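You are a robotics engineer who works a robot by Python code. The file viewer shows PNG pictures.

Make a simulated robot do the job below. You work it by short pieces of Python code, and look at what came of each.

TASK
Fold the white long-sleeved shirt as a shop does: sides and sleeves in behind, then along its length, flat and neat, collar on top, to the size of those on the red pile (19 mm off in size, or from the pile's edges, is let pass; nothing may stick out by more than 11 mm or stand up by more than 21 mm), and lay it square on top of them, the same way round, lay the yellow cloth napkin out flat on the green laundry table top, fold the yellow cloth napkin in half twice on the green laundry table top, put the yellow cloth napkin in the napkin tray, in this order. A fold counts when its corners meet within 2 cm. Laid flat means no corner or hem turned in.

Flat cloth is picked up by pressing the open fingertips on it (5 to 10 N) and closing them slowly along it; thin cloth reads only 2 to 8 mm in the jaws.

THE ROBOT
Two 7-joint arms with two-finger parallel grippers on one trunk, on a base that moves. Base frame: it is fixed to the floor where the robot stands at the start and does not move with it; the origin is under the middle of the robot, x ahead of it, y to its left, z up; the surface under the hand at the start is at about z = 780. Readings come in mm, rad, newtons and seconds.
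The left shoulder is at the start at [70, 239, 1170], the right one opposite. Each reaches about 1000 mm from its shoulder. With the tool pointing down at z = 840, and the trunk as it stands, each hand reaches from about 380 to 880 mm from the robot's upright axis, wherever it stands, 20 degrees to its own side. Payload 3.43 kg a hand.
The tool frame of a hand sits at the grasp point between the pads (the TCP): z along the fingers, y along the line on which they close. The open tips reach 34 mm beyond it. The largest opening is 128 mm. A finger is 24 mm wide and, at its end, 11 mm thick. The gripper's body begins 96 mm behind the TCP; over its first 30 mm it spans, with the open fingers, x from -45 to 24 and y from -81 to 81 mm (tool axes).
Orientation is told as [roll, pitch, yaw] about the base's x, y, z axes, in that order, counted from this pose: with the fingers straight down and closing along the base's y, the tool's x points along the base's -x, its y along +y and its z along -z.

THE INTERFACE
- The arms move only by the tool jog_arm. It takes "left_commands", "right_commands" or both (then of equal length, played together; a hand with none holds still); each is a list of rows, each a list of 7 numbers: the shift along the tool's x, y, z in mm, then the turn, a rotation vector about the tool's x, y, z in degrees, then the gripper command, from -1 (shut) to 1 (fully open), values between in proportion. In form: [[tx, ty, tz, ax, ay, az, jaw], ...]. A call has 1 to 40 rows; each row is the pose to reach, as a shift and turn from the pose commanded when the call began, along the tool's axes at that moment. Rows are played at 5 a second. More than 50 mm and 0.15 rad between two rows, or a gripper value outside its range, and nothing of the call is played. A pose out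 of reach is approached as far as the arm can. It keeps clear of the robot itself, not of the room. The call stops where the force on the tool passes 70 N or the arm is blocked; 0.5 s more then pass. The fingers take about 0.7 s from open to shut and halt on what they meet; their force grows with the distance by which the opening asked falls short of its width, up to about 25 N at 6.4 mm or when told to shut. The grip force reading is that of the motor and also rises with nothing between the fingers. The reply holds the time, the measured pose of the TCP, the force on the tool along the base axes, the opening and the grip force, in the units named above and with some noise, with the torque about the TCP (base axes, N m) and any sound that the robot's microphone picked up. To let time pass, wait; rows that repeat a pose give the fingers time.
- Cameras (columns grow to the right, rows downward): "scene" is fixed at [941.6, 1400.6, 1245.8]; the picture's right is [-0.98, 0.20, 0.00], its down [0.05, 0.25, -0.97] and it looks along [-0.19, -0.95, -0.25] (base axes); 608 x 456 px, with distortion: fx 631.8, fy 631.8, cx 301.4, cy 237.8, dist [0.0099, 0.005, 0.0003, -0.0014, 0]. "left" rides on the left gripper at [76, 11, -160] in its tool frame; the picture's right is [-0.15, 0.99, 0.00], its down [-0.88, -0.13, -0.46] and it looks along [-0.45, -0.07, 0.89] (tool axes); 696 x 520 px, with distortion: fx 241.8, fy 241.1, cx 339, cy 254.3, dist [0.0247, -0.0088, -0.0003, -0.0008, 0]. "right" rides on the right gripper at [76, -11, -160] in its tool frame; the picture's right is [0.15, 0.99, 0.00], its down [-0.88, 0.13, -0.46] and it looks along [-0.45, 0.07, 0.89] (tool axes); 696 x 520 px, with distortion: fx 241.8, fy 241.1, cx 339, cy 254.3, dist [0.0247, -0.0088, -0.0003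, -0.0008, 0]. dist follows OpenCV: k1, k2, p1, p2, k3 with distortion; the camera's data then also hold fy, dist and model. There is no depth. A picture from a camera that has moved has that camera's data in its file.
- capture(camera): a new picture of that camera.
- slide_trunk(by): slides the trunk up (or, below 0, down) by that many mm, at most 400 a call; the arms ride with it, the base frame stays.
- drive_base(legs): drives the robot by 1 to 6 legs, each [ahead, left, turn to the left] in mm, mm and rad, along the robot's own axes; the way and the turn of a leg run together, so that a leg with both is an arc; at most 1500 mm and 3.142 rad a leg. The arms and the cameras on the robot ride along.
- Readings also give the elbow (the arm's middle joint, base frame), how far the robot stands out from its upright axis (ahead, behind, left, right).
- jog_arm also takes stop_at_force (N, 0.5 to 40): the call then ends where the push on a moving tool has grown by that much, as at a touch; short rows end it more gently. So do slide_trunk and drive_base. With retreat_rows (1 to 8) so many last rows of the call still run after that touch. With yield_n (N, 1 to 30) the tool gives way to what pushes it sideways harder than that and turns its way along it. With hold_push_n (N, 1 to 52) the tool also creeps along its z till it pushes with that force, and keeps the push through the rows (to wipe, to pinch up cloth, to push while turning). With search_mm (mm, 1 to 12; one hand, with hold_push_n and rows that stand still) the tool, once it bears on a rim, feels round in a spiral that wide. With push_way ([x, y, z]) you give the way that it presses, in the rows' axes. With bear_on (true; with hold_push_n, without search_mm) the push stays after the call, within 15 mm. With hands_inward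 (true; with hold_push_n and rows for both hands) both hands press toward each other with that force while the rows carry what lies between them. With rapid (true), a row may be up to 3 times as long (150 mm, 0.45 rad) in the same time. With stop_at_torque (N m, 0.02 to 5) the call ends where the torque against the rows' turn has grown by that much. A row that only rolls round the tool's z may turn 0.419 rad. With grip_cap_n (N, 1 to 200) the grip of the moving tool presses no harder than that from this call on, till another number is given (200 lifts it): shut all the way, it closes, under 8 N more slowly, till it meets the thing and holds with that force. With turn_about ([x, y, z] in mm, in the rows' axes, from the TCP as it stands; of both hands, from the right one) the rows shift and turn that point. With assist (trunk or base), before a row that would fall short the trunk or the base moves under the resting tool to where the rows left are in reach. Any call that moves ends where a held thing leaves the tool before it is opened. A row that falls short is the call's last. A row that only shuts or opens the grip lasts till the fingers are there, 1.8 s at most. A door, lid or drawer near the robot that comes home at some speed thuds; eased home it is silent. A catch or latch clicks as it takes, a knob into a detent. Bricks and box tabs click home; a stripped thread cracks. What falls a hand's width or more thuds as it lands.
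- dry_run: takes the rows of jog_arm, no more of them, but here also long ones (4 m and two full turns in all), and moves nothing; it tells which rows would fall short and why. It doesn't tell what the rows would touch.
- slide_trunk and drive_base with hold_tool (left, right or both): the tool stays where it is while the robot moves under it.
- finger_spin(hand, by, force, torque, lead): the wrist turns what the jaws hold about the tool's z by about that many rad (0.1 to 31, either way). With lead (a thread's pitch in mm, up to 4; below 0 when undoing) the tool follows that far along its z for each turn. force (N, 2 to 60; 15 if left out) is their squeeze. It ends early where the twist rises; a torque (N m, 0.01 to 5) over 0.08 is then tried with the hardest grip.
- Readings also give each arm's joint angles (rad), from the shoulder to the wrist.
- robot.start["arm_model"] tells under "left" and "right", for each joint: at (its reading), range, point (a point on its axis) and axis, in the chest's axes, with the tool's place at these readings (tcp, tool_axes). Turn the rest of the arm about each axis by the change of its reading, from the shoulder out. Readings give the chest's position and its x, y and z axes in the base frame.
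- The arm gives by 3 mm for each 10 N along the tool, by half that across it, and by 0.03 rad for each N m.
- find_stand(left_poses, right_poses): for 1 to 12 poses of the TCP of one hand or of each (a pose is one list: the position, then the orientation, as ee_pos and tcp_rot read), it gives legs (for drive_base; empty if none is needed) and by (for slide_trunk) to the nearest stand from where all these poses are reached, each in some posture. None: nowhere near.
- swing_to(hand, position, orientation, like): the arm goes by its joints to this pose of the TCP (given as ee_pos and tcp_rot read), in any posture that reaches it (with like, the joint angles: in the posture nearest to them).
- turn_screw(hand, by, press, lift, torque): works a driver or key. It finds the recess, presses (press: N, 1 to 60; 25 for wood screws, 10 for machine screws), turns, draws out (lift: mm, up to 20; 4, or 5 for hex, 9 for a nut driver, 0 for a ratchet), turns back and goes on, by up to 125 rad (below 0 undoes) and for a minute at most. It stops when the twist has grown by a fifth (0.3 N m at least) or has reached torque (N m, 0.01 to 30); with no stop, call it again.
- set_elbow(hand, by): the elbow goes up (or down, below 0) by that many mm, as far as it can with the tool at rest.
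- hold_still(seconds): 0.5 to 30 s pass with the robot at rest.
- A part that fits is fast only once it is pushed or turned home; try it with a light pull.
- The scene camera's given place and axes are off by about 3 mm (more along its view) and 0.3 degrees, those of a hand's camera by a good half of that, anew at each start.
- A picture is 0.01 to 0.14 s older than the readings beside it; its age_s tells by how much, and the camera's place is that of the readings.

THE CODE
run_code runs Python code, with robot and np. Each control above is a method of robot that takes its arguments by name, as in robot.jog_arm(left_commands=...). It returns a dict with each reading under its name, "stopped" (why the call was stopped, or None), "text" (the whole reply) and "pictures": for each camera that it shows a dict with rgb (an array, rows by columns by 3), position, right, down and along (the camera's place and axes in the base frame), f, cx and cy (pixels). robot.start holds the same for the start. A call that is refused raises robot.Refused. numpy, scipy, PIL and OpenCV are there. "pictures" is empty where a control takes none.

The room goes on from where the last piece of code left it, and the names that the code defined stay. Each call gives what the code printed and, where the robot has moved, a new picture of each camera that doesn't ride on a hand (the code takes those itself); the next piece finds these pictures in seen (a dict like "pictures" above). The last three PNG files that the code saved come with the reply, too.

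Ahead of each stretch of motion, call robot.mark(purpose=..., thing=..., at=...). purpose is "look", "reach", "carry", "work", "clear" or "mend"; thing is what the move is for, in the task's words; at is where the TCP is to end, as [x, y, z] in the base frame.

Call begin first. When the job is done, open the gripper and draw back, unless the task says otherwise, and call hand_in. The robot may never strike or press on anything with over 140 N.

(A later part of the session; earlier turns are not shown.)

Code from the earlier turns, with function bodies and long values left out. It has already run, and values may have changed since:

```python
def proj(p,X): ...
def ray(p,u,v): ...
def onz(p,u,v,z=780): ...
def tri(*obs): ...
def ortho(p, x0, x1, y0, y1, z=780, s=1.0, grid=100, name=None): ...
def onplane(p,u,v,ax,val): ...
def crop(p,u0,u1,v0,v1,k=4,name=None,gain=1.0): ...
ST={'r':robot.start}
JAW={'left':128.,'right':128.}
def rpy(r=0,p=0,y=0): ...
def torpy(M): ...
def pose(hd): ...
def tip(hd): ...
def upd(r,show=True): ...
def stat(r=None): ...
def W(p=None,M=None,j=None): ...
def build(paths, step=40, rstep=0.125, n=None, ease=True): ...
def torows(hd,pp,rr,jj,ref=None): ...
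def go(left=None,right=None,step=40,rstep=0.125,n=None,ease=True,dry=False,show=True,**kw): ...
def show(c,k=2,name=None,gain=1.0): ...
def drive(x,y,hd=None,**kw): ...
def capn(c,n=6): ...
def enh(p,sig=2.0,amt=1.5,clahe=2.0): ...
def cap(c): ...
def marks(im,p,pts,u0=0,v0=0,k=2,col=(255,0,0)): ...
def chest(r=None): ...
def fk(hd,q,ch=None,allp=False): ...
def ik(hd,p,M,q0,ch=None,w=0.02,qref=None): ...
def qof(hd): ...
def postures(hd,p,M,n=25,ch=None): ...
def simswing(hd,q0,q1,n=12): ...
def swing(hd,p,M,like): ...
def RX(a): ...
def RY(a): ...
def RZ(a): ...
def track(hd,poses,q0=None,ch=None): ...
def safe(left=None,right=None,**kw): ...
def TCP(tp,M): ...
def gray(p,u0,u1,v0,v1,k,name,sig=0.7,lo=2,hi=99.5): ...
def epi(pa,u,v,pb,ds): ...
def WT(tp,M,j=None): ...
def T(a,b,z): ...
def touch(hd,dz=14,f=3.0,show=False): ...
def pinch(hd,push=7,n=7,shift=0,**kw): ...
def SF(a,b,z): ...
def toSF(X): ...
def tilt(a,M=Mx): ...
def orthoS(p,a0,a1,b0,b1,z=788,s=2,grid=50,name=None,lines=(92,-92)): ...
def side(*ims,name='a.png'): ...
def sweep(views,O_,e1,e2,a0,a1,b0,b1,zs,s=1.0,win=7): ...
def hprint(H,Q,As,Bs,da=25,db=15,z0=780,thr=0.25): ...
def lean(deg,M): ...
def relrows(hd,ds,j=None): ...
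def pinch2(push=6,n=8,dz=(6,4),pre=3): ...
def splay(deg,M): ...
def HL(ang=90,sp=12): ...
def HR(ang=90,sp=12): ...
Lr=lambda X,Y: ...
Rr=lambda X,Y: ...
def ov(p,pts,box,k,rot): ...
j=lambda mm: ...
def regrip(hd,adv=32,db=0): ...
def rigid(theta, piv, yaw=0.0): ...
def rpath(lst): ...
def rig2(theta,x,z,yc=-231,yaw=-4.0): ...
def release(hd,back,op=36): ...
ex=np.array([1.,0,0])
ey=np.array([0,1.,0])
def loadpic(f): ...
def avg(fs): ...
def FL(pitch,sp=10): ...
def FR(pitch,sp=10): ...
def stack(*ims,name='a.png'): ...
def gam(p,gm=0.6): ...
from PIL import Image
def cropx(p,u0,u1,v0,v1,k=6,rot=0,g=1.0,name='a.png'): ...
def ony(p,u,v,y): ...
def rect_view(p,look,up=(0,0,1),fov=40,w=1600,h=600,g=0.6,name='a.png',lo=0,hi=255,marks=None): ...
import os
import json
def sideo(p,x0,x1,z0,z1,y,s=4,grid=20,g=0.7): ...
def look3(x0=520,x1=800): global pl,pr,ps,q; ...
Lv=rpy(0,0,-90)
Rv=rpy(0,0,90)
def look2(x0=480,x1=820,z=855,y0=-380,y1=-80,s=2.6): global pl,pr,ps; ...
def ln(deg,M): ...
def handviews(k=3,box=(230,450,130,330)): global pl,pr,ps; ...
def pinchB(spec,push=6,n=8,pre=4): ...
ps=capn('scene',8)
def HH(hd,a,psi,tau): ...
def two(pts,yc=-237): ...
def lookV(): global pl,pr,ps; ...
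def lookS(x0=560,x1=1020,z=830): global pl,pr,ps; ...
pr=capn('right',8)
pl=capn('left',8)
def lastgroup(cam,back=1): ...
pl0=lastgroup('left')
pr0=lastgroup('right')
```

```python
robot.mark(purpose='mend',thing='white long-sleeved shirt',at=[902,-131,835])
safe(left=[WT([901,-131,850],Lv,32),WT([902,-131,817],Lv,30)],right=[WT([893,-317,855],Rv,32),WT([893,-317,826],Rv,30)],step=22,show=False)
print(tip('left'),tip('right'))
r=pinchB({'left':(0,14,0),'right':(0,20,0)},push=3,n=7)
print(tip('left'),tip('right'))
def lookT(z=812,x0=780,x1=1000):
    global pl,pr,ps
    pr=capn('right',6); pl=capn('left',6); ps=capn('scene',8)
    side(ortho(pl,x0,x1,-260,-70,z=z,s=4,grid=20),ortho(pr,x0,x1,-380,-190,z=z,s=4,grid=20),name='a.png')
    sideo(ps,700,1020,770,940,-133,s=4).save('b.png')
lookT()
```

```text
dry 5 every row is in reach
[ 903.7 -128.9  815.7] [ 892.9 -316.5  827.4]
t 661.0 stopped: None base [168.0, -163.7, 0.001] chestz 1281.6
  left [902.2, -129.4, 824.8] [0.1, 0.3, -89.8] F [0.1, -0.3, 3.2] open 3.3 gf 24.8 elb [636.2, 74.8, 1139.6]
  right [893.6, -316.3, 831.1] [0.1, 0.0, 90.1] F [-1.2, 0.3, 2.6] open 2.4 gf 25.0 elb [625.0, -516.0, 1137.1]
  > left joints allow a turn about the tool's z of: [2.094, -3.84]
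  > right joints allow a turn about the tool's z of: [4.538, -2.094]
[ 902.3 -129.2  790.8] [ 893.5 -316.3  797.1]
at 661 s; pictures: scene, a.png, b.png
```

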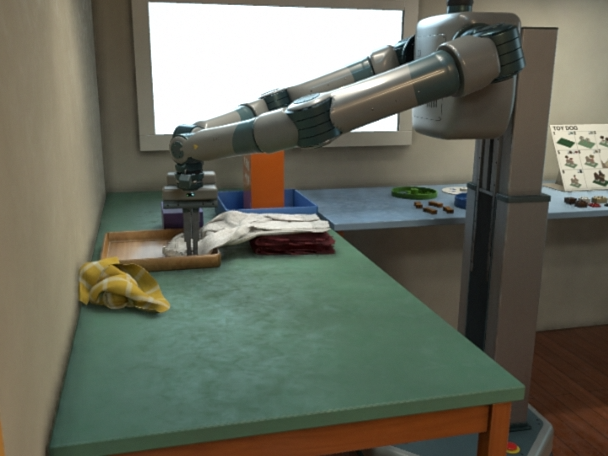

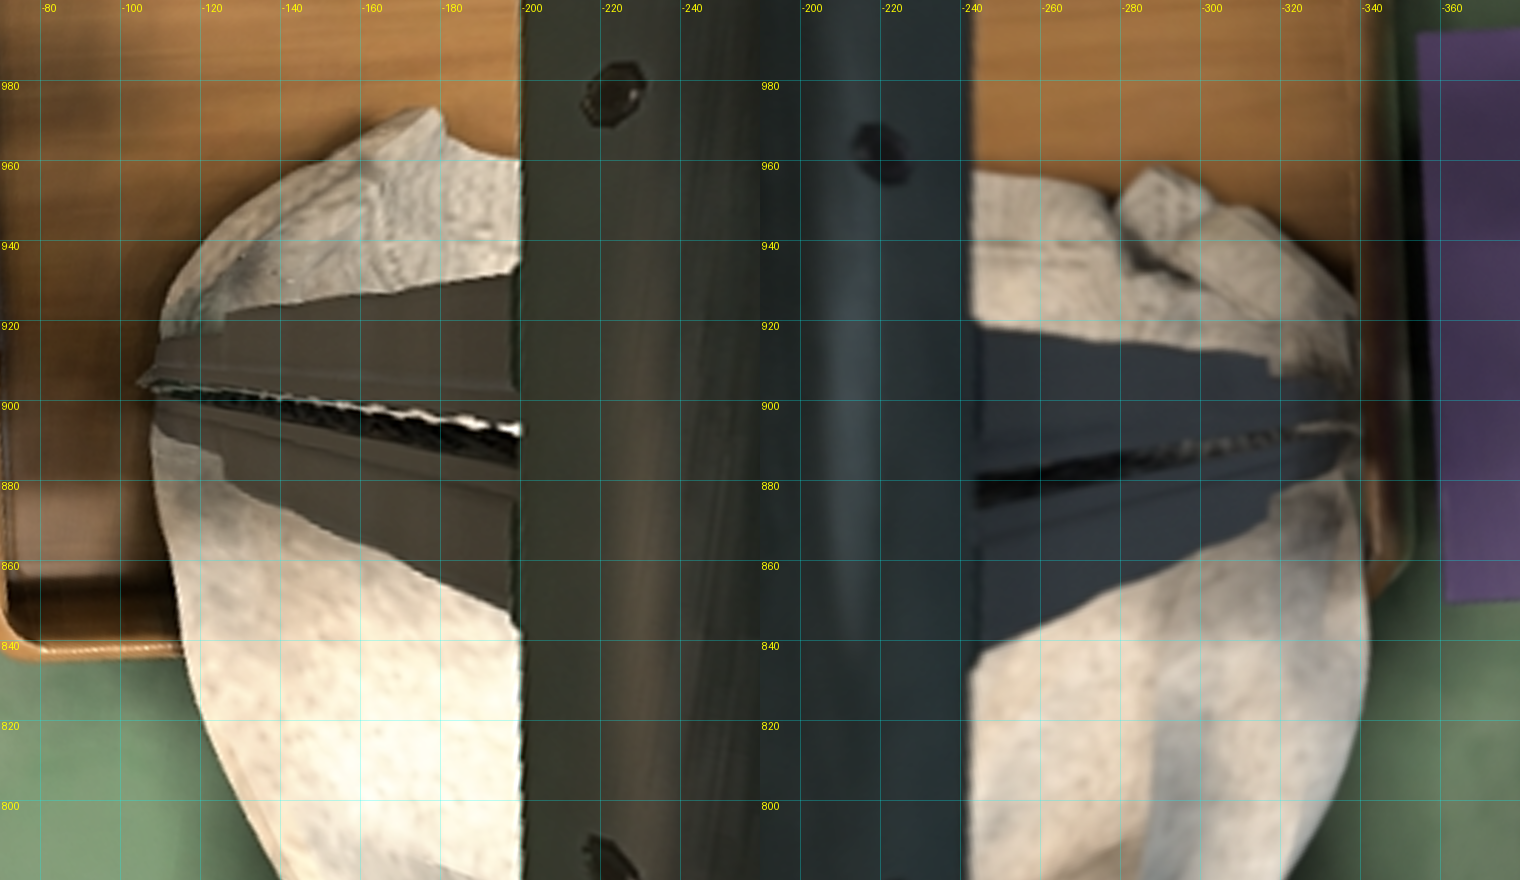

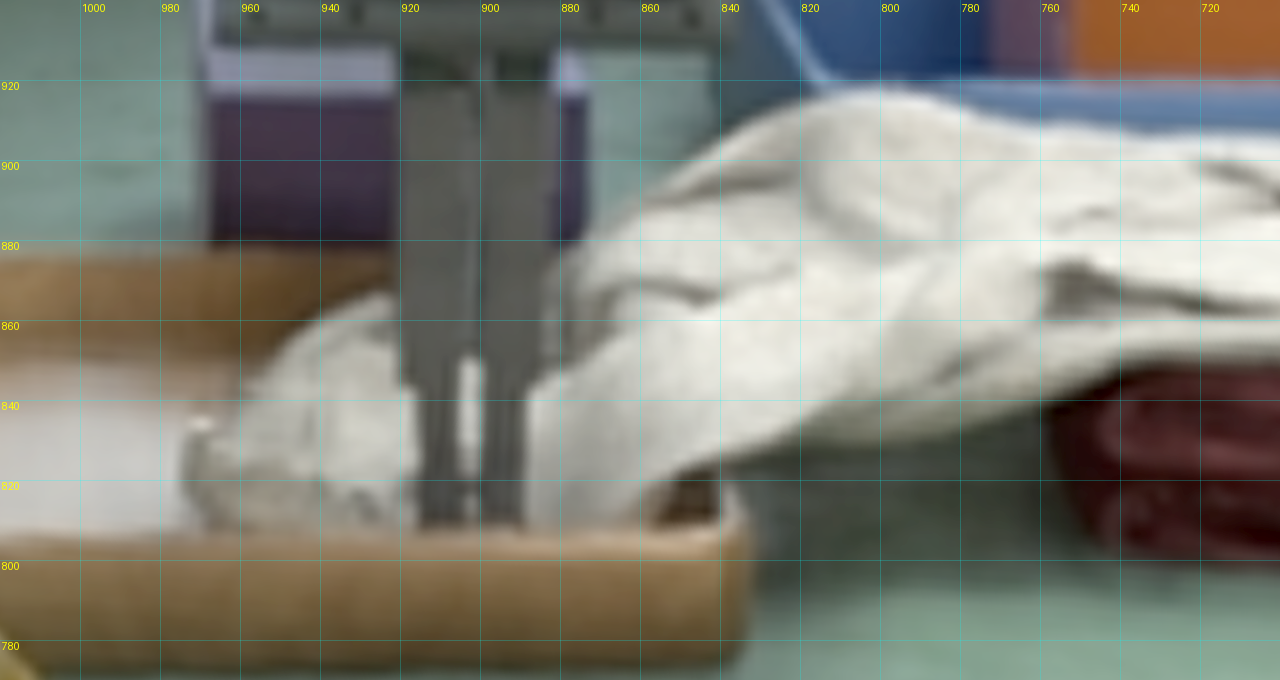

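```python
robot.mark(purpose='mend',thing='white long-sleeved shirt',at=[918,-165,870])
safe(left=[WT([905,-131,815],Lv,0),WT([913,-143,838],Lv,0),WT([920,-166,838],Lv,0)],right=[WT([897,-315,820],Rv,0),WT([908,-304,843],Rv,0),WT([918,-281,842],Rv,0)],step=12)
print(tip('left'),tip('right'))
lookT(x0=740)
```

```text
dry 8 every row is in reach
t 663.2 stopped: None base [168.0, -163.7, 0.001] chestz 1282.4
  left [922.1, -162.6, 871.1] [0.1, -0.1, -89.9] F [0.6, 0.2, -0.4] open 3.3 gf 25.3 elb [645.3, 32.5, 1167.4]
  right [918.6, -281.9, 873.2] [-0.4, 0.0, 89.6] F [-0.4, 0.4, 0.0] open 2.4 gf 25.2 elb [641.1, -477.3, 1161.1]
  > left joints allow a turn about the tool's z of: [2.094, -2.793]
  > right joints allow a turn about the tool's z of: [2.967, -2.094]
[ 922.2 -162.7  837.1] [ 918.8 -281.9  839.2]
at 663 s; pictures: scene, a.png, b.png
```

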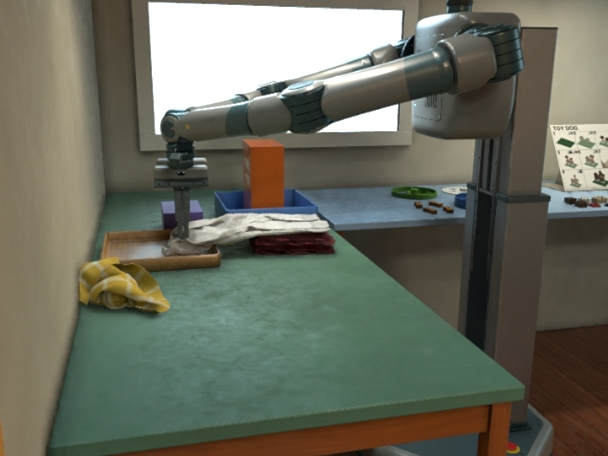

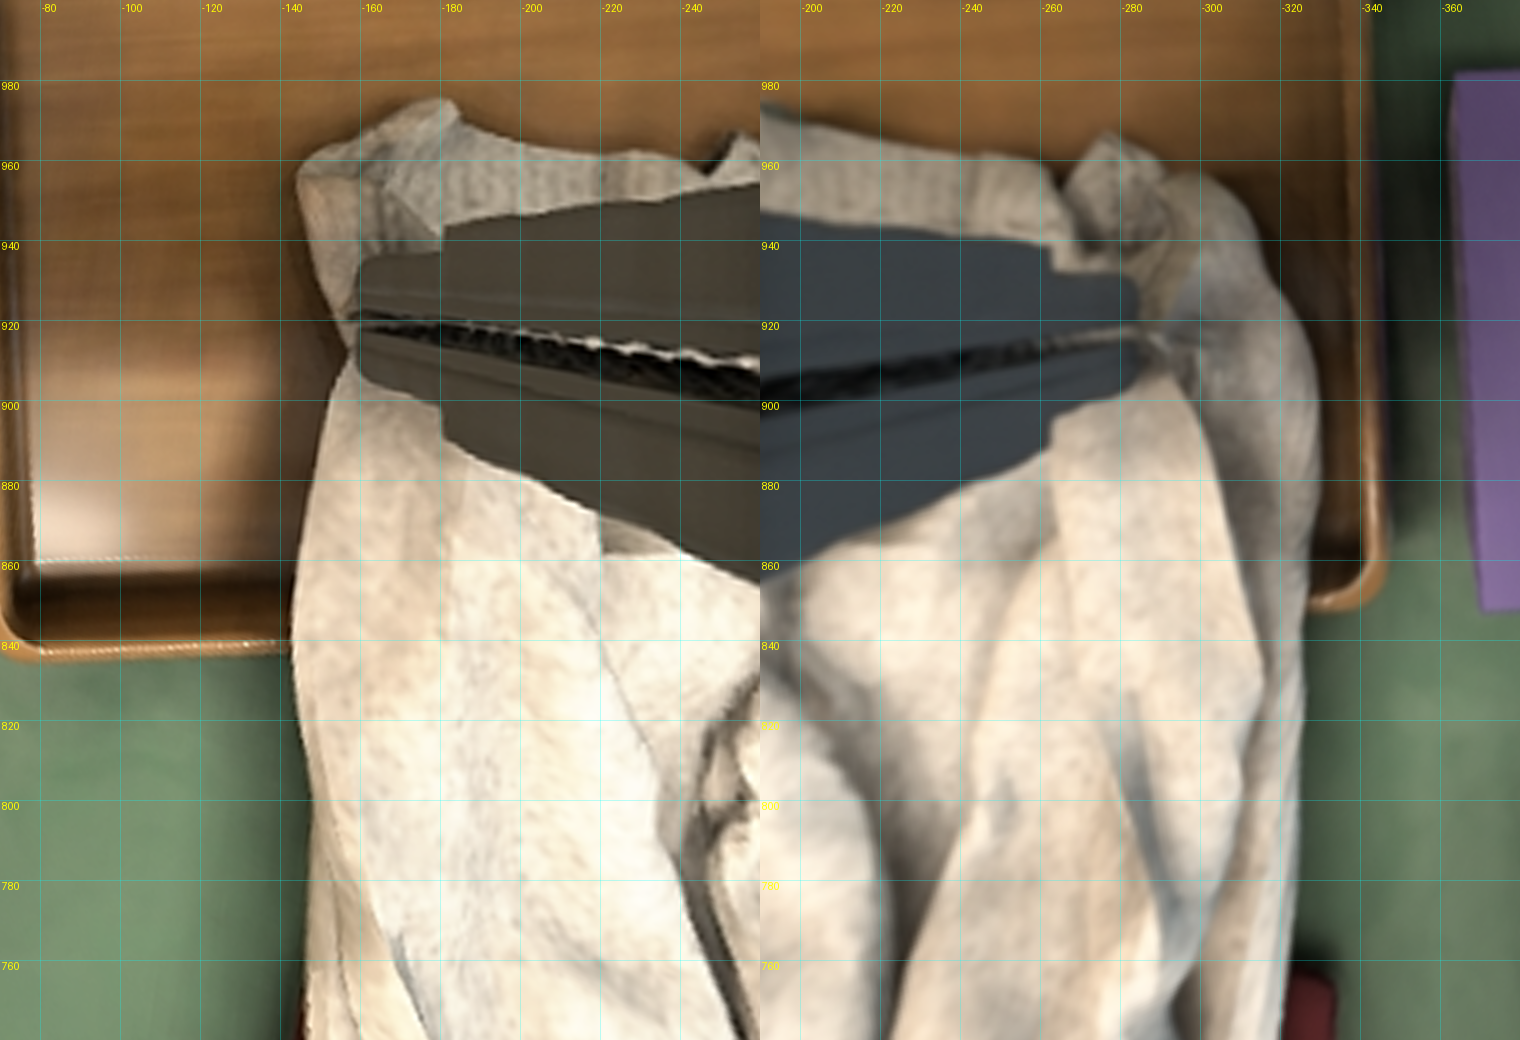

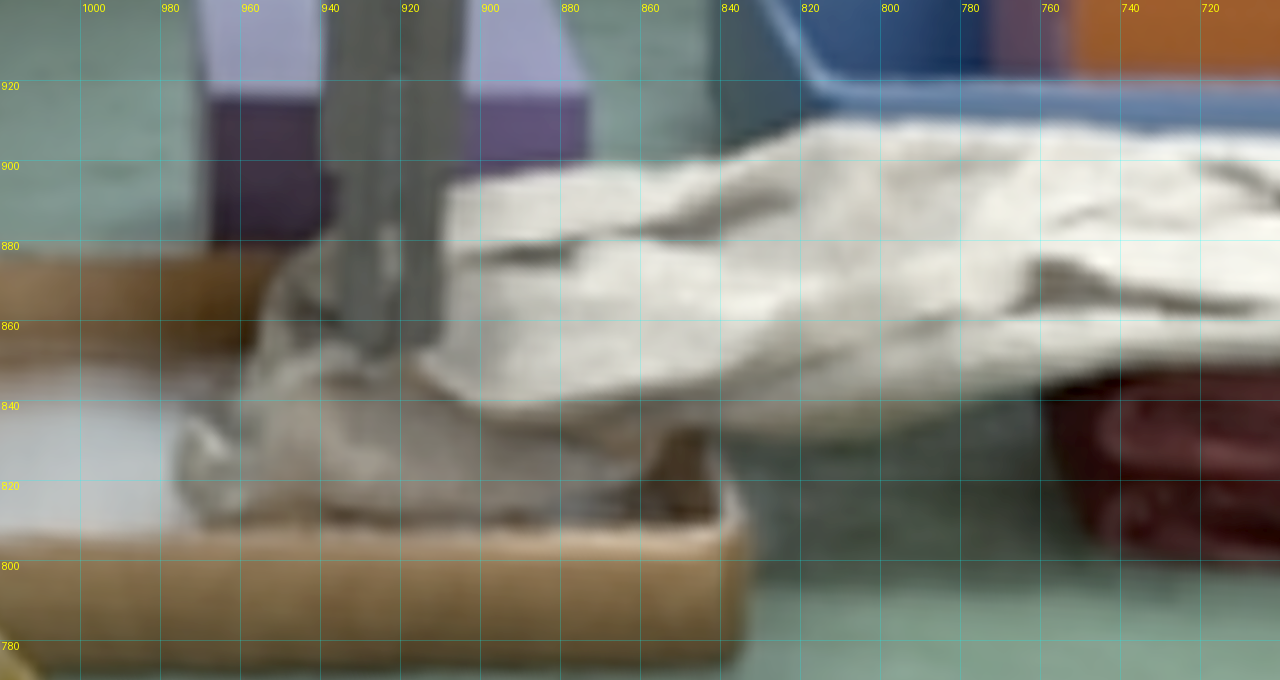

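```python
ML=HH('left',0,0,4); MR=HH('right',0,0,6)
safe(left=[WT([921,-166,822],ML,0),WT([919,-167,799],ML,0),WT([919,-167,799],ML,14),WT([919,-167,801],ML,30),WT([921,-166,835],ML,36),WT([930,-152,872],Lv,110)],
     right=[WT([921,-274,826],MR,0),WT([920,-272,802],MR,0),WT([920,-272,802],MR,14),WT([920,-272,804],MR,30),WT([922,-274,838],MR,36),WT([930,-298,872],Rv,110)],step=14)
print(tip('left'),tip('right'))
lookT(x0=740,z=808)
```

```text
dry 10 every row is in reach
t 666.4 stopped: None base [168.0, -163.7, 0.001] chestz 1282.3
  left [927.8, -154.3, 905.9] [-0.2, -0.2, -90.0] F [-0.1, -0.1, 0.2] open 110.0 gf 0.1 elb [652.1, 42.9, 1188.6]
  right [928.7, -297.2, 906.1] [0.2, -0.3, 90.4] F [0.6, 0.2, 0.3] open 110.4 gf 0.1 elb [643.7, -486.4, 1179.3]
  > left joints allow a turn about the tool's z of: [2.094, -3.84]
  > right joints allow a turn about the tool's z of: [4.014, -2.094]
[ 927.7 -154.4  871.9] [ 928.6 -297.   872.1]
at 666 s; pictures: scene, a.png, b.png
```

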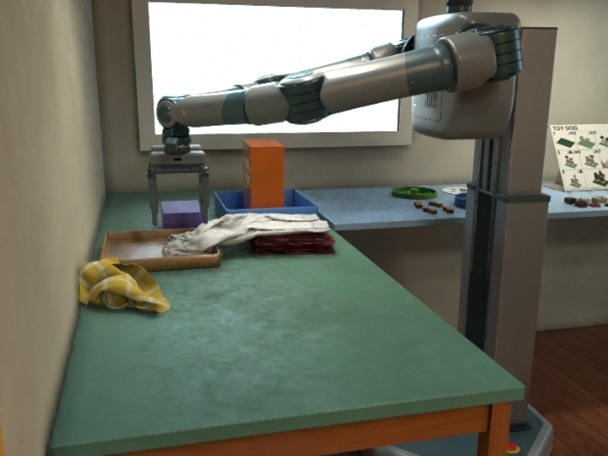

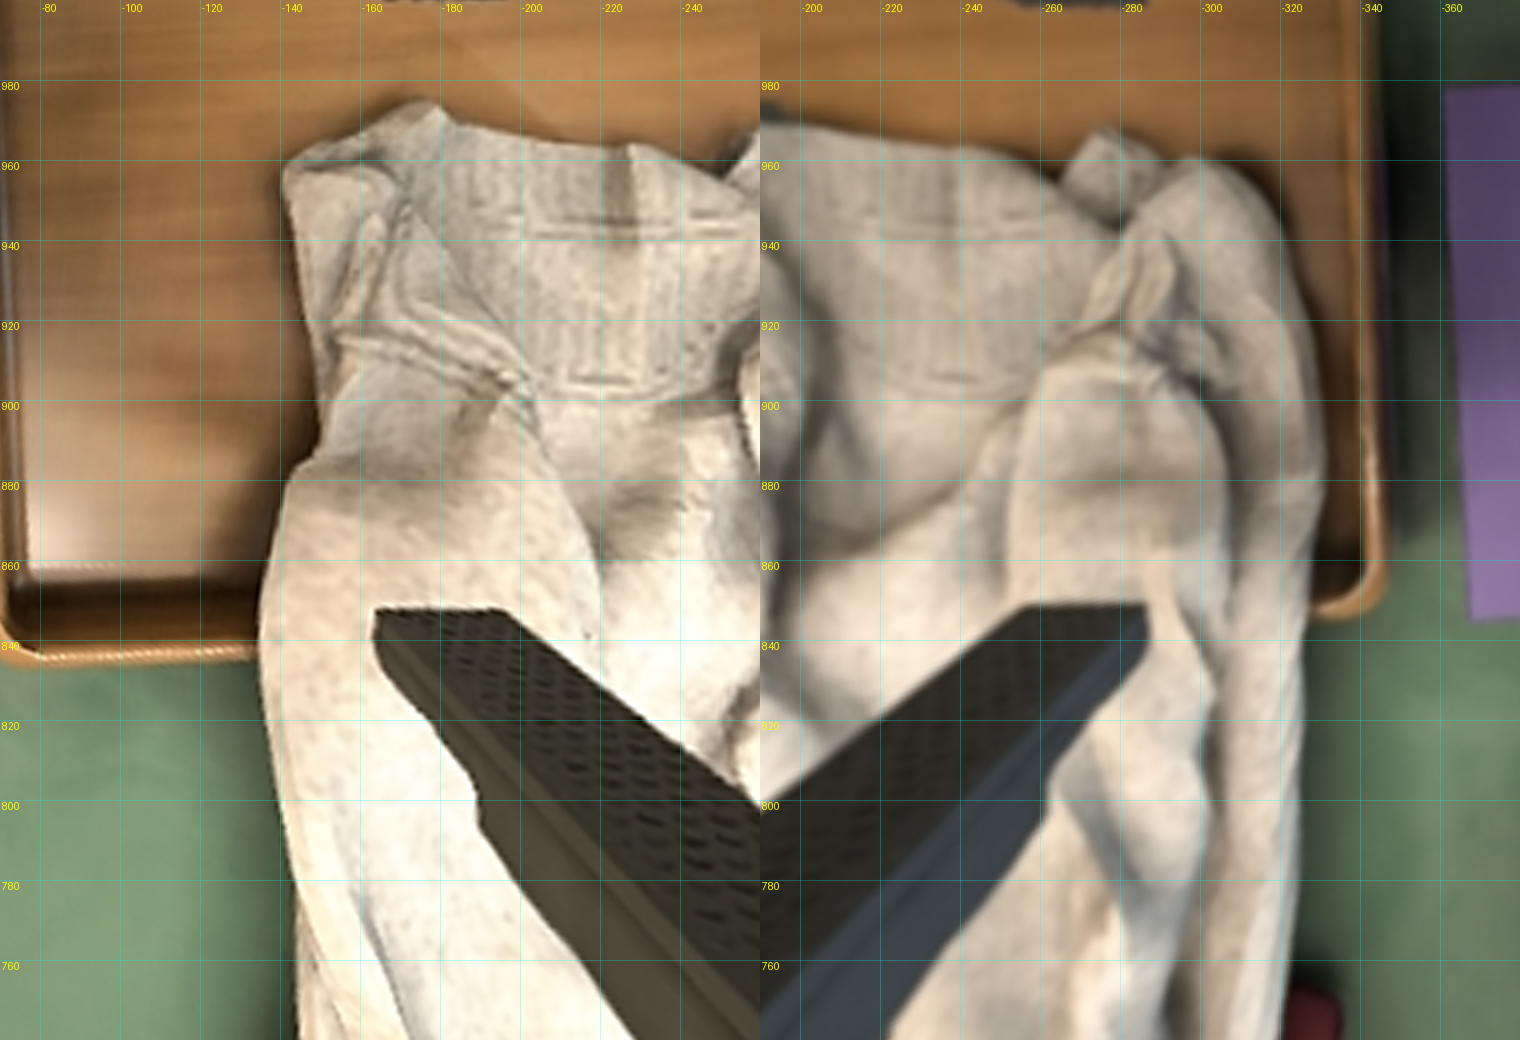

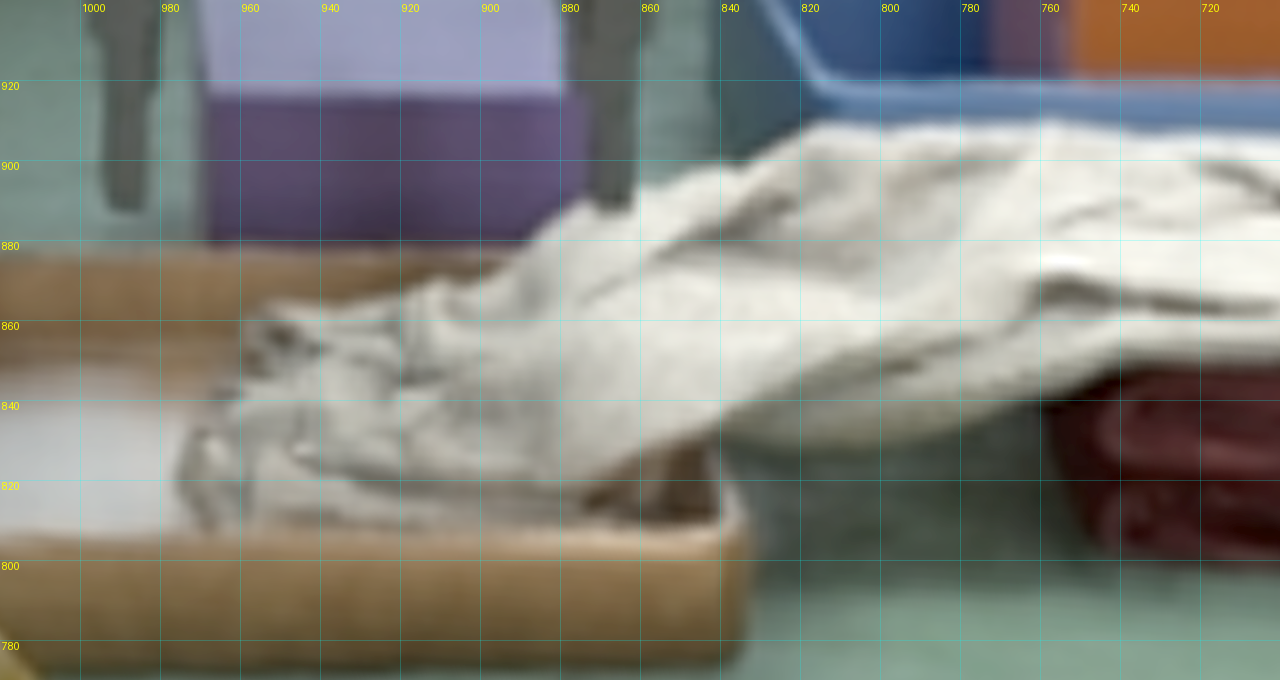

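```python
robot.mark(purpose='work',thing='white long-sleeved shirt',at=[949,-159,828])
for a in (-6,-4,-2):
    Lp=[WT([945,-159,840],ln(a,Lv),46),WT([946,-159,812],ln(a,Lv),43)]; Rp=[WT([944,-296,840],ln(a,Rv),46),WT([945,-296,812],ln(a,Rv),44)]
    r=go(left=Lp+[WT([945,-159,790],ln(a,Lv),43)],right=Rp+[WT([944,-296,790],ln(a,Rv),43)],dry=True)
    if 'every row' in r['text']: break
print(a)
go(left=Lp,right=Rp,step=16)
print(tip('left'),tip('right')); lookT(x0=860,z=803); handviews()
```

```text
dry 4 left hand would fall short: row 2, 3, 4 (row 2: the arm is stretched; short by 17.0 mm and 0.035 rad; no clear posture reaches the last pose from here; it does with the base 100.0 mm ahead and 0.0 to the left and the trunk moved by -150.0; it does with the tool turned by [0.0, -0.524, 0.0] rad about the base axes; with assist the robot looks for a place from which the rows are in reach)
right hand would fall short: row 3, 4 (row 3: the arm is stretched; short by 8.0 mm and 0.0 rad; the last pose is in reach with the trunk moved by -50.0 mm; with assist the robot looks for a place from which the rows are in reach)
dry 4 left hand would fall short: row 2, 3, 4 (row 2: the arm is stretched; short by 12.0 mm and 0.017 rad; the last pose is in reach with the trunk moved by -150.0 mm; with assist the robot looks for a place from which the rows are in reach)
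dry 4 left hand would fall short: row 2, 3, 4 (row 2: the arm is stretched; short by 5.0 mm and 0.0 rad; the last pose is in reach with the trunk moved by -100.0 mm; with assist the robot looks for a place from which the rows are in reach)
-2
t 667.7 stopped: None base [168.0, -163.7, 0.001] chestz 1284.0
  left [945.5, -160.4, 883.1] [-1.5, -0.2, -90.1] F [-0.1, 0.4, 0.8] open 54.0 gf 0.1 elb [627.9, -74.6, 1197.0]
  right [946.3, -296.2, 876.7] [1.7, 0.2, 90.0] F [0.1, -0.9, -0.7] open 54.3 gf 0.1 elb [649.2, -443.4, 1172.9]
  > left hand out of reach, approached as far as the arm can: row 3 (row 3: the arm is stretched; short by 5.0 mm and 0.0 rad)
  > left joints allow a turn about the tool's z of: [1.92, -4.189]
  > right joints allow a turn about the tool's z of: [4.014, -1.92]
[ 944.6 -160.5  849.1] [ 945.3 -296.3  842.7]
at 668 s; pictures: scene, a.png, b.png, c.png
```

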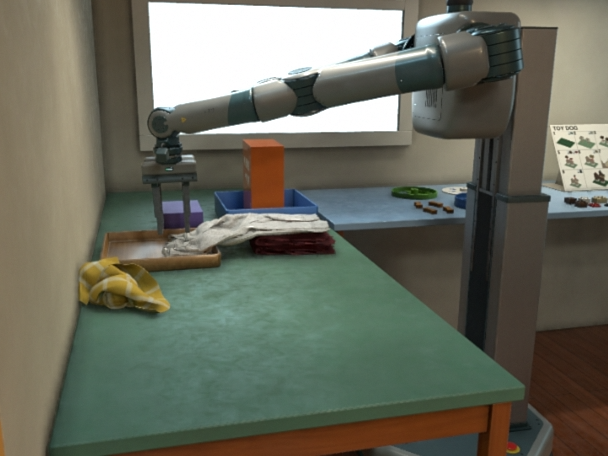

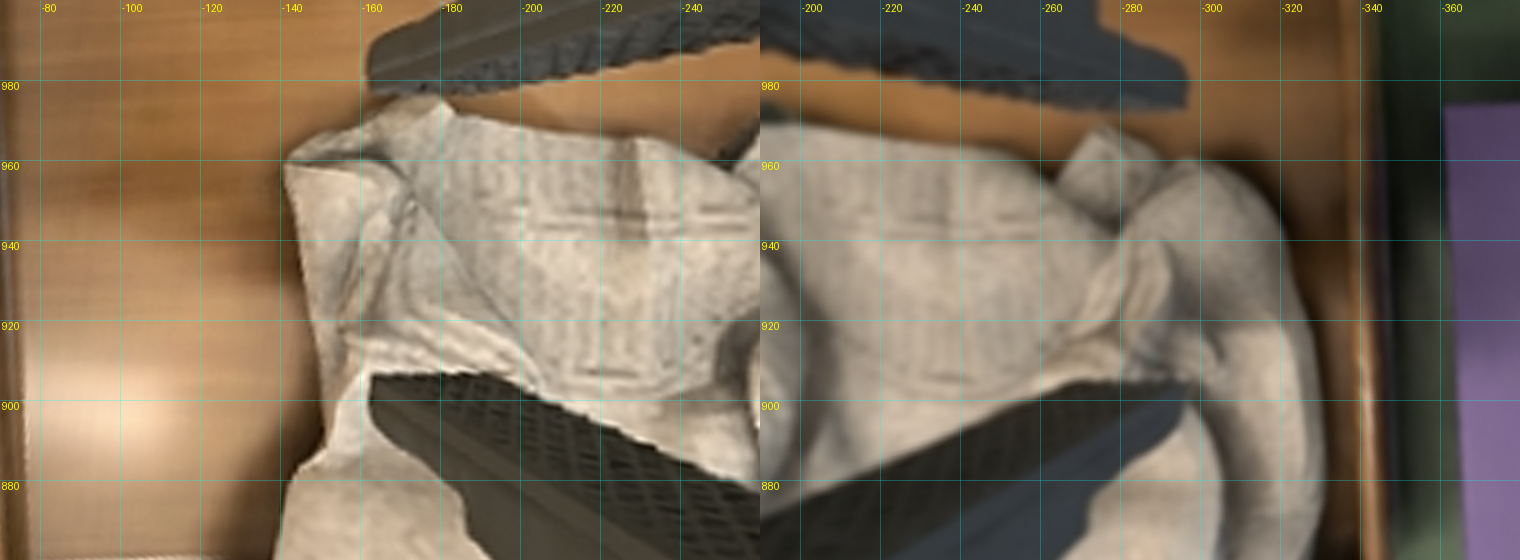

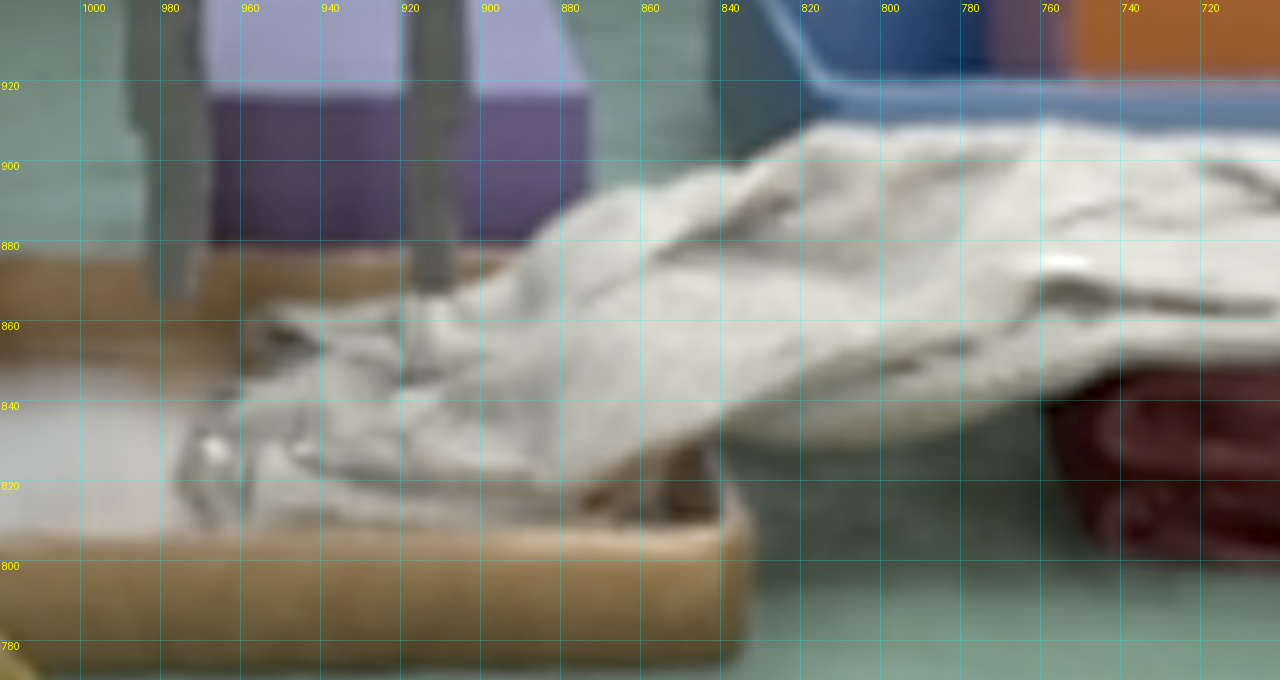

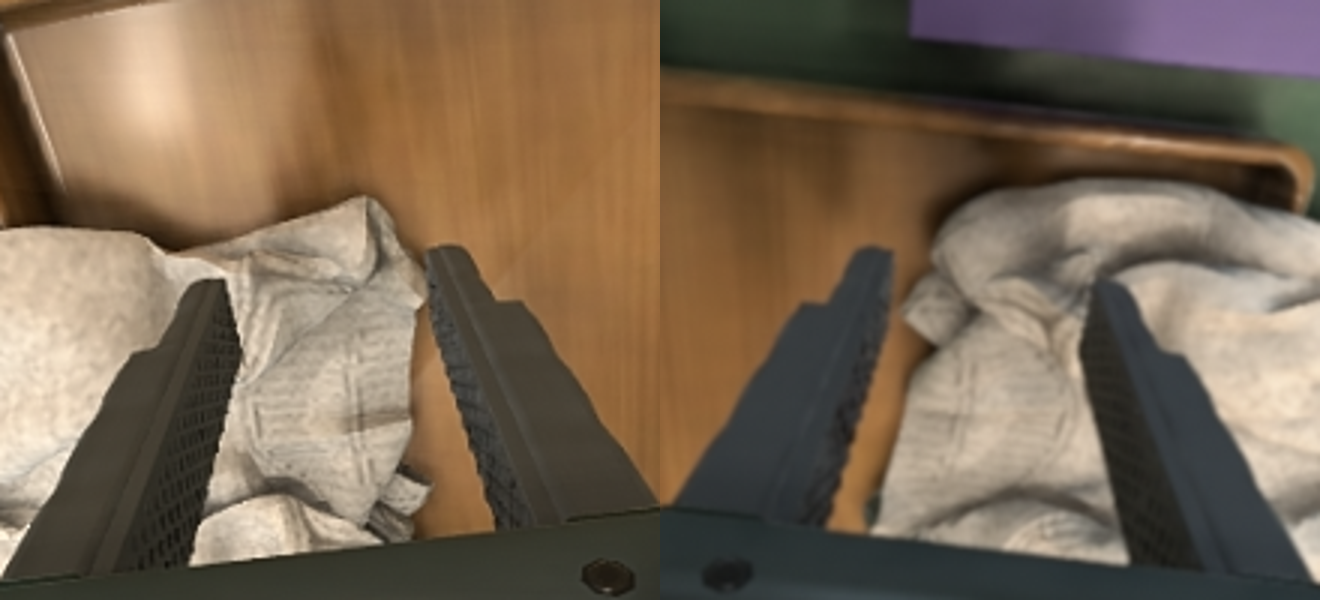

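```python
JAW['left']=54.; JAW['right']=54.
drive(212,-160,0,hold_tool='both')
a=-6
Lp=[WT([951,-156,825],ln(a,Lv),47),WT([951,-156,808],ln(a,Lv),46)]; Rp=[WT([945,-296,825],ln(a,Rv),46),WT([945,-296,808],ln(a,Rv),44)]
r=go(left=Lp+[WT([949,-156,788],ln(a,Lv),43)],right=Rp+[WT([944,-296,788],ln(a,Rv),43)],dry=True)
if 'every row' in r['text']:
    go(left=Lp,right=Rp,step=14)
    print(tip('left'),tip('right')); lookT(x0=860,z=800); handviews()
```

```text
t 668.9 stopped: None base [166.4, -166.5, 0.006] chestz 1283.3
  left [945.6, -163.1, 884.1] [-1.4, -0.2, -90.5] F [0.3, -0.6, -0.4] open 54.0 gf 0.0 elb [623.5, -90.5, 1200.6]
  right [946.6, -296.6, 876.9] [1.6, 0.3, 90.0] F [-0.1, -0.4, -0.3] open 54.3 gf 0.1 elb [649.5, -450.9, 1171.0]
  > cut short: leg 1
dry 3 left hand would fall short: row 1, 2, 3 (row 1: the arm is stretched; short by 20.0 mm and 0.052 rad; no clear posture reaches the last pose from here; it does with the base 100.0 mm ahead and 0.0 to the left; it does with the tool turned by [0.0, -0.524, 0.0] rad about the base axes; with assist the robot looks for a place from which the rows are in reach)
right hand would fall short: row 3 (row 3: the arm is stretched; short by 11.0 mm and 0.0 rad; the last pose is in reach with the trunk moved by -50.0 mm; with assist the robot looks for a place from which the rows are in reach)
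at 669 s; pictures: scene
```

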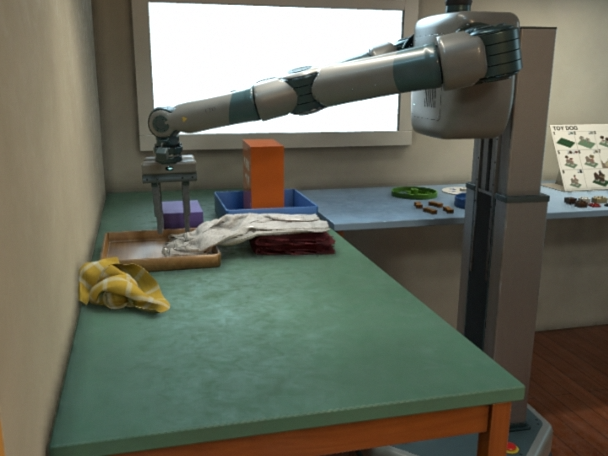

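```python
print(ST['r']['text'])
```

```text
time_s: 668.9
left_ee_pos: [945.6, -163.1, 884.1]
left_tcp_rot: [-0.025, -0.004, -1.58]
left_wrist_force: [0.3, -0.6, -0.4]
left_moment: [0.01, 0.02, 0.01]
left_opening: 54.0
left_grip_force: 0.0
left_joint angles: [1.349, -0.319, -1.477, -0.002, 1.415, -1.379, -1.262]
left_elbow: [623.5, -90.5, 1200.6]
right_ee_pos: [946.6, -296.6, 876.9]
right_tcp_rot: [0.028, 0.006, 1.57]
right_wrist_force: [-0.1, -0.4, -0.3]
right_moment: [-0.01, -0.01, -0.01]
right_opening: 54.3
right_grip_force: 0.1
right_joint angles: [1.29, 0.183, -1.415, 0.759, 1.316, -1.461, -0.995]
right_elbow: [649.5, -450.9, 1171.0]
trunk travel left (down, up): [-764.0, 176.0]
robot x, y, heading: [166.4, -166.5, 0.006]
stands out: [848.0, 299.0, 314.0, 366.0]
chest position: [173.7, -166.0, 1283.3]
chest axes: [[1.0, 0.0042, -0.0054], [-0.0042, 1.0, 0.0007], [0.0054, -0.0007, 1.0]]
cut short: leg 1
at 669 s; pictures: none, as the robot has not moved
```

```python
for b in range(3,9):
    q_=lastgroup('right',b); print(b,q_['position'])
    if q_['position'][0]<620: break
ortho(q_,-100,900,-900,100,z=150,s=1.0,grid=100,name='a.png')
Image.fromarray(((q_['rgb']/255.)**0.6*255).astype(np.uint8)).resize((1392,1040)).save('b.png')
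```

```text
3 [ 904.7 -392.3  988.2]
4 [ 901.4 -397.7 1098.7]
5 [ 750.8 -395.2 1174.9]
6 [ 534.1 -364.7 1039.9]
at 669 s; pictures: a.png, b.png
```

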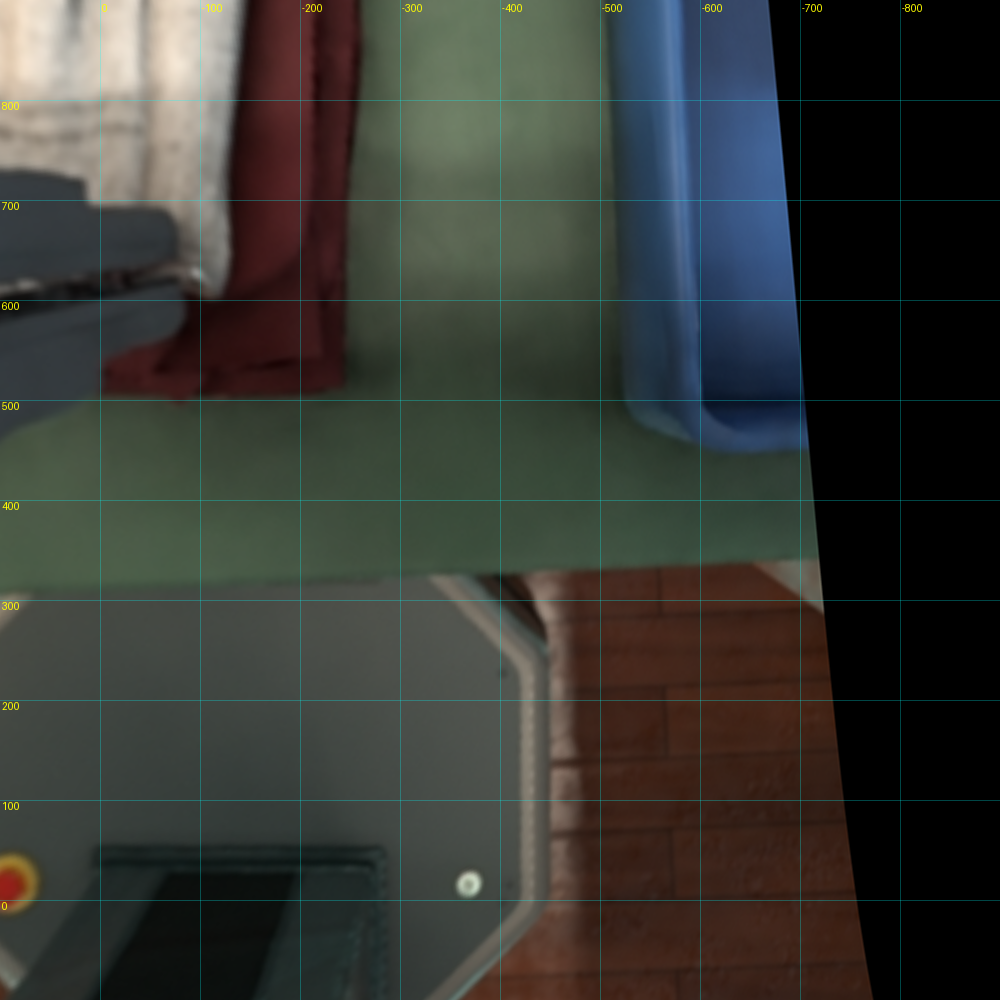

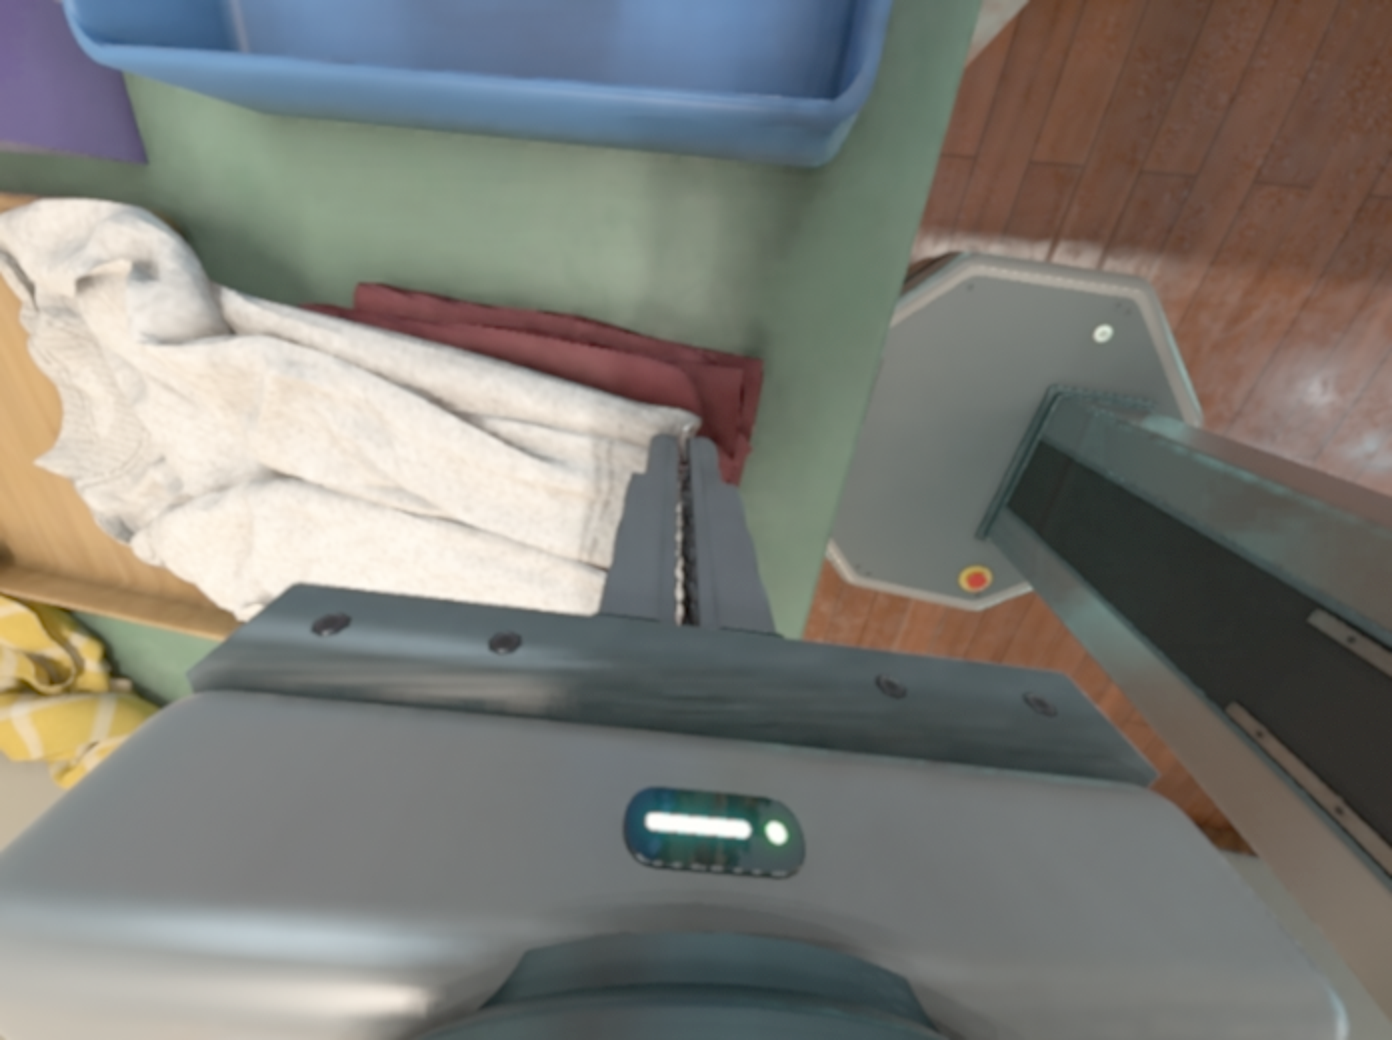

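```python
safe(left=WT([905,-157,862],ln(-4,Lv),47),right=WT([900,-297,862],ln(-4,Rv),46),step=22)
drive(213,-164,0)
r=go(left=Lp+[WT([949,-156,788],ln(a,Lv),43)],right=Rp+[WT([944,-296,788],ln(a,Rv),43)],dry=True)
if 'every row' in r['text']:
    go(left=Lp,right=Rp,step=14)
    print(tip('left'),tip('right')); lookT(x0=860,z=800); handviews()
```

```text
dry 4 left hand would fall short: row 1, 2, 3, 4 (row 1: joint 4 at its end (1 is at the shoulder); short by 4.0 mm and 0.0 rad; another posture of the arm reaches the last pose; with assist the robot looks for a place from which the rows are in reach)
Traceback (most recent call last):
  File "code206", line 1, in <module>
    safe(left=WT([905,-157,862],ln(-4,Lv),47),right=WT([900,-297,862],ln(-4,Rv),46),step=22)
    ~~~~^^^^^^^^^^^^^^^^^^^^^^^^^^^^^^^^^^^^^^^^^^^^^^^^^^^^^^^^^^^^^^^^^^^^^^^^^^^^^^^^^^^^
  File "code28", line 5, in safe
    if 'every row is in reach' not in r['text']: raise RuntimeError('not in reach')
                                                 ^^^^^^^^^^^^^^^^^^^^^^^^^^^^^^^^^^
RuntimeError: not in reach
at 669 s; pictures: scene
```

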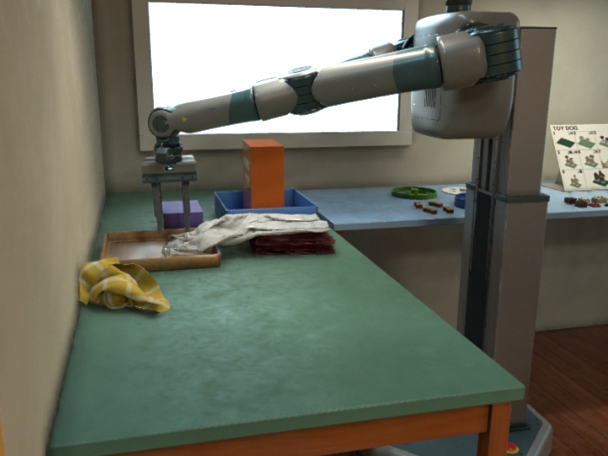

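```python
q0=qof('left'); Mt=ln(-4,Lv); pt=TCP([905,-157,866],Mt)
seed=q0.copy(); seed[3]=0.9; seed[1]+=0.3
q1,e=ik('left',pt,Mt,seed,w=0.3,qref=seed); print(q1.round(2),e)
for t in np.linspace(0,1,6):
    p_,M_,pts_=fk('left',q0+(q1-q0)*t,allp=True); print((p_+34*M_[:,2]).round(0),pts_[3].round(0))
```

```text
[ 1.34  0.   -1.5   0.74  1.41 -1.49 -0.84] 0.01741870410073116
[ 942. -163.  852.] [ 627.  -91. 1199.]
[ 943. -166.  854.] [ 636.  -65. 1195.]
[ 939. -167.  857.] [ 643.  -38. 1192.]
[ 931. -166.  860.] [ 649.  -12. 1190.]
[ 920. -163.  863.] [ 653.   16. 1188.]
[ 905. -157.  866.] [ 656.   43. 1186.]
at 669 s; pictures: none, as the robot has not moved
```

```python
upd(robot.swing_to(hand='left',position=list(map(float,pt)),orientation=torpy(Mt).tolist(),like=q1.tolist()))
print(qof('left'))
safe(right=WT([900,-297,862],ln(-4,Rv),46),step=22,show=False)
drive(213,-164,0)
r=go(left=Lp+[WT([949,-156,788],ln(a,Lv),43)],right=Rp+[WT([944,-296,788],ln(a,Rv),43)],dry=True)
if 'every row' in r['text']:
    go(left=Lp,right=Rp,step=14)
    print(tip('left'),tip('right')); lookT(x0=860,z=800); handviews()
```

```text
t 670.8 stopped: None base [166.4, -166.5, 0.006] chestz 1285.6
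  left [907.3, -158.3, 900.7] [-3.8, 0.2, -90.2] F [0.8, 0.5, 0.0] open 54.0 gf 0.1 elb [650.1, 46.5, 1177.5]
  right [946.6, -296.1, 876.9] [1.6, 0.3, 90.0] F [0.5, -0.6, 0.7] open 54.3 gf 0.1 elb [650.3, -446.6, 1171.5]
[ 1.304  0.009 -1.415  0.773  1.316 -1.531 -0.824]
dry 4 every row is in reach
t 674.2 stopped: None base [213.6, -159.1, -0.001] chestz 1285.4
  left [952.9, -158.8, 900.5] [-3.9, 0.3, -90.5] F [-0.3, 0.0, -0.4] open 54.0 gf 0.0 elb [698.4, 45.5, 1180.4]
  right [943.7, -300.5, 896.9] [3.8, -0.1, 89.6] F [-0.2, 0.0, -0.2] open 45.7 gf 0.1 elb [684.9, -501.8, 1168.5]
dry 3 every row is in reach
t 677.0 stopped: None base [213.6, -159.1, -0.001] chestz 1285.4
  left [954.5, -155.6, 842.1] [-6.1, -0.1, -90.0] F [-0.3, -0.6, -0.5] open 46.2 gf 0.0 elb [687.4, 9.0, 1154.5]
  right [948.4, -294.3, 842.9] [6.1, -0.2, 90.1] F [0.1, -0.3, -0.2] open 45.0 gf 0.0 elb [682.2, -467.1, 1146.0]
  > left joints allow a turn about the tool's z of: [1.92, -4.014]
  > right joints allow a turn about the tool's z of: [4.014, -1.92]
[ 950.9 -155.7  808.3] [ 944.8 -294.2  809.1]
at 677 s; pictures: scene, a.png, b.png, c.png
```

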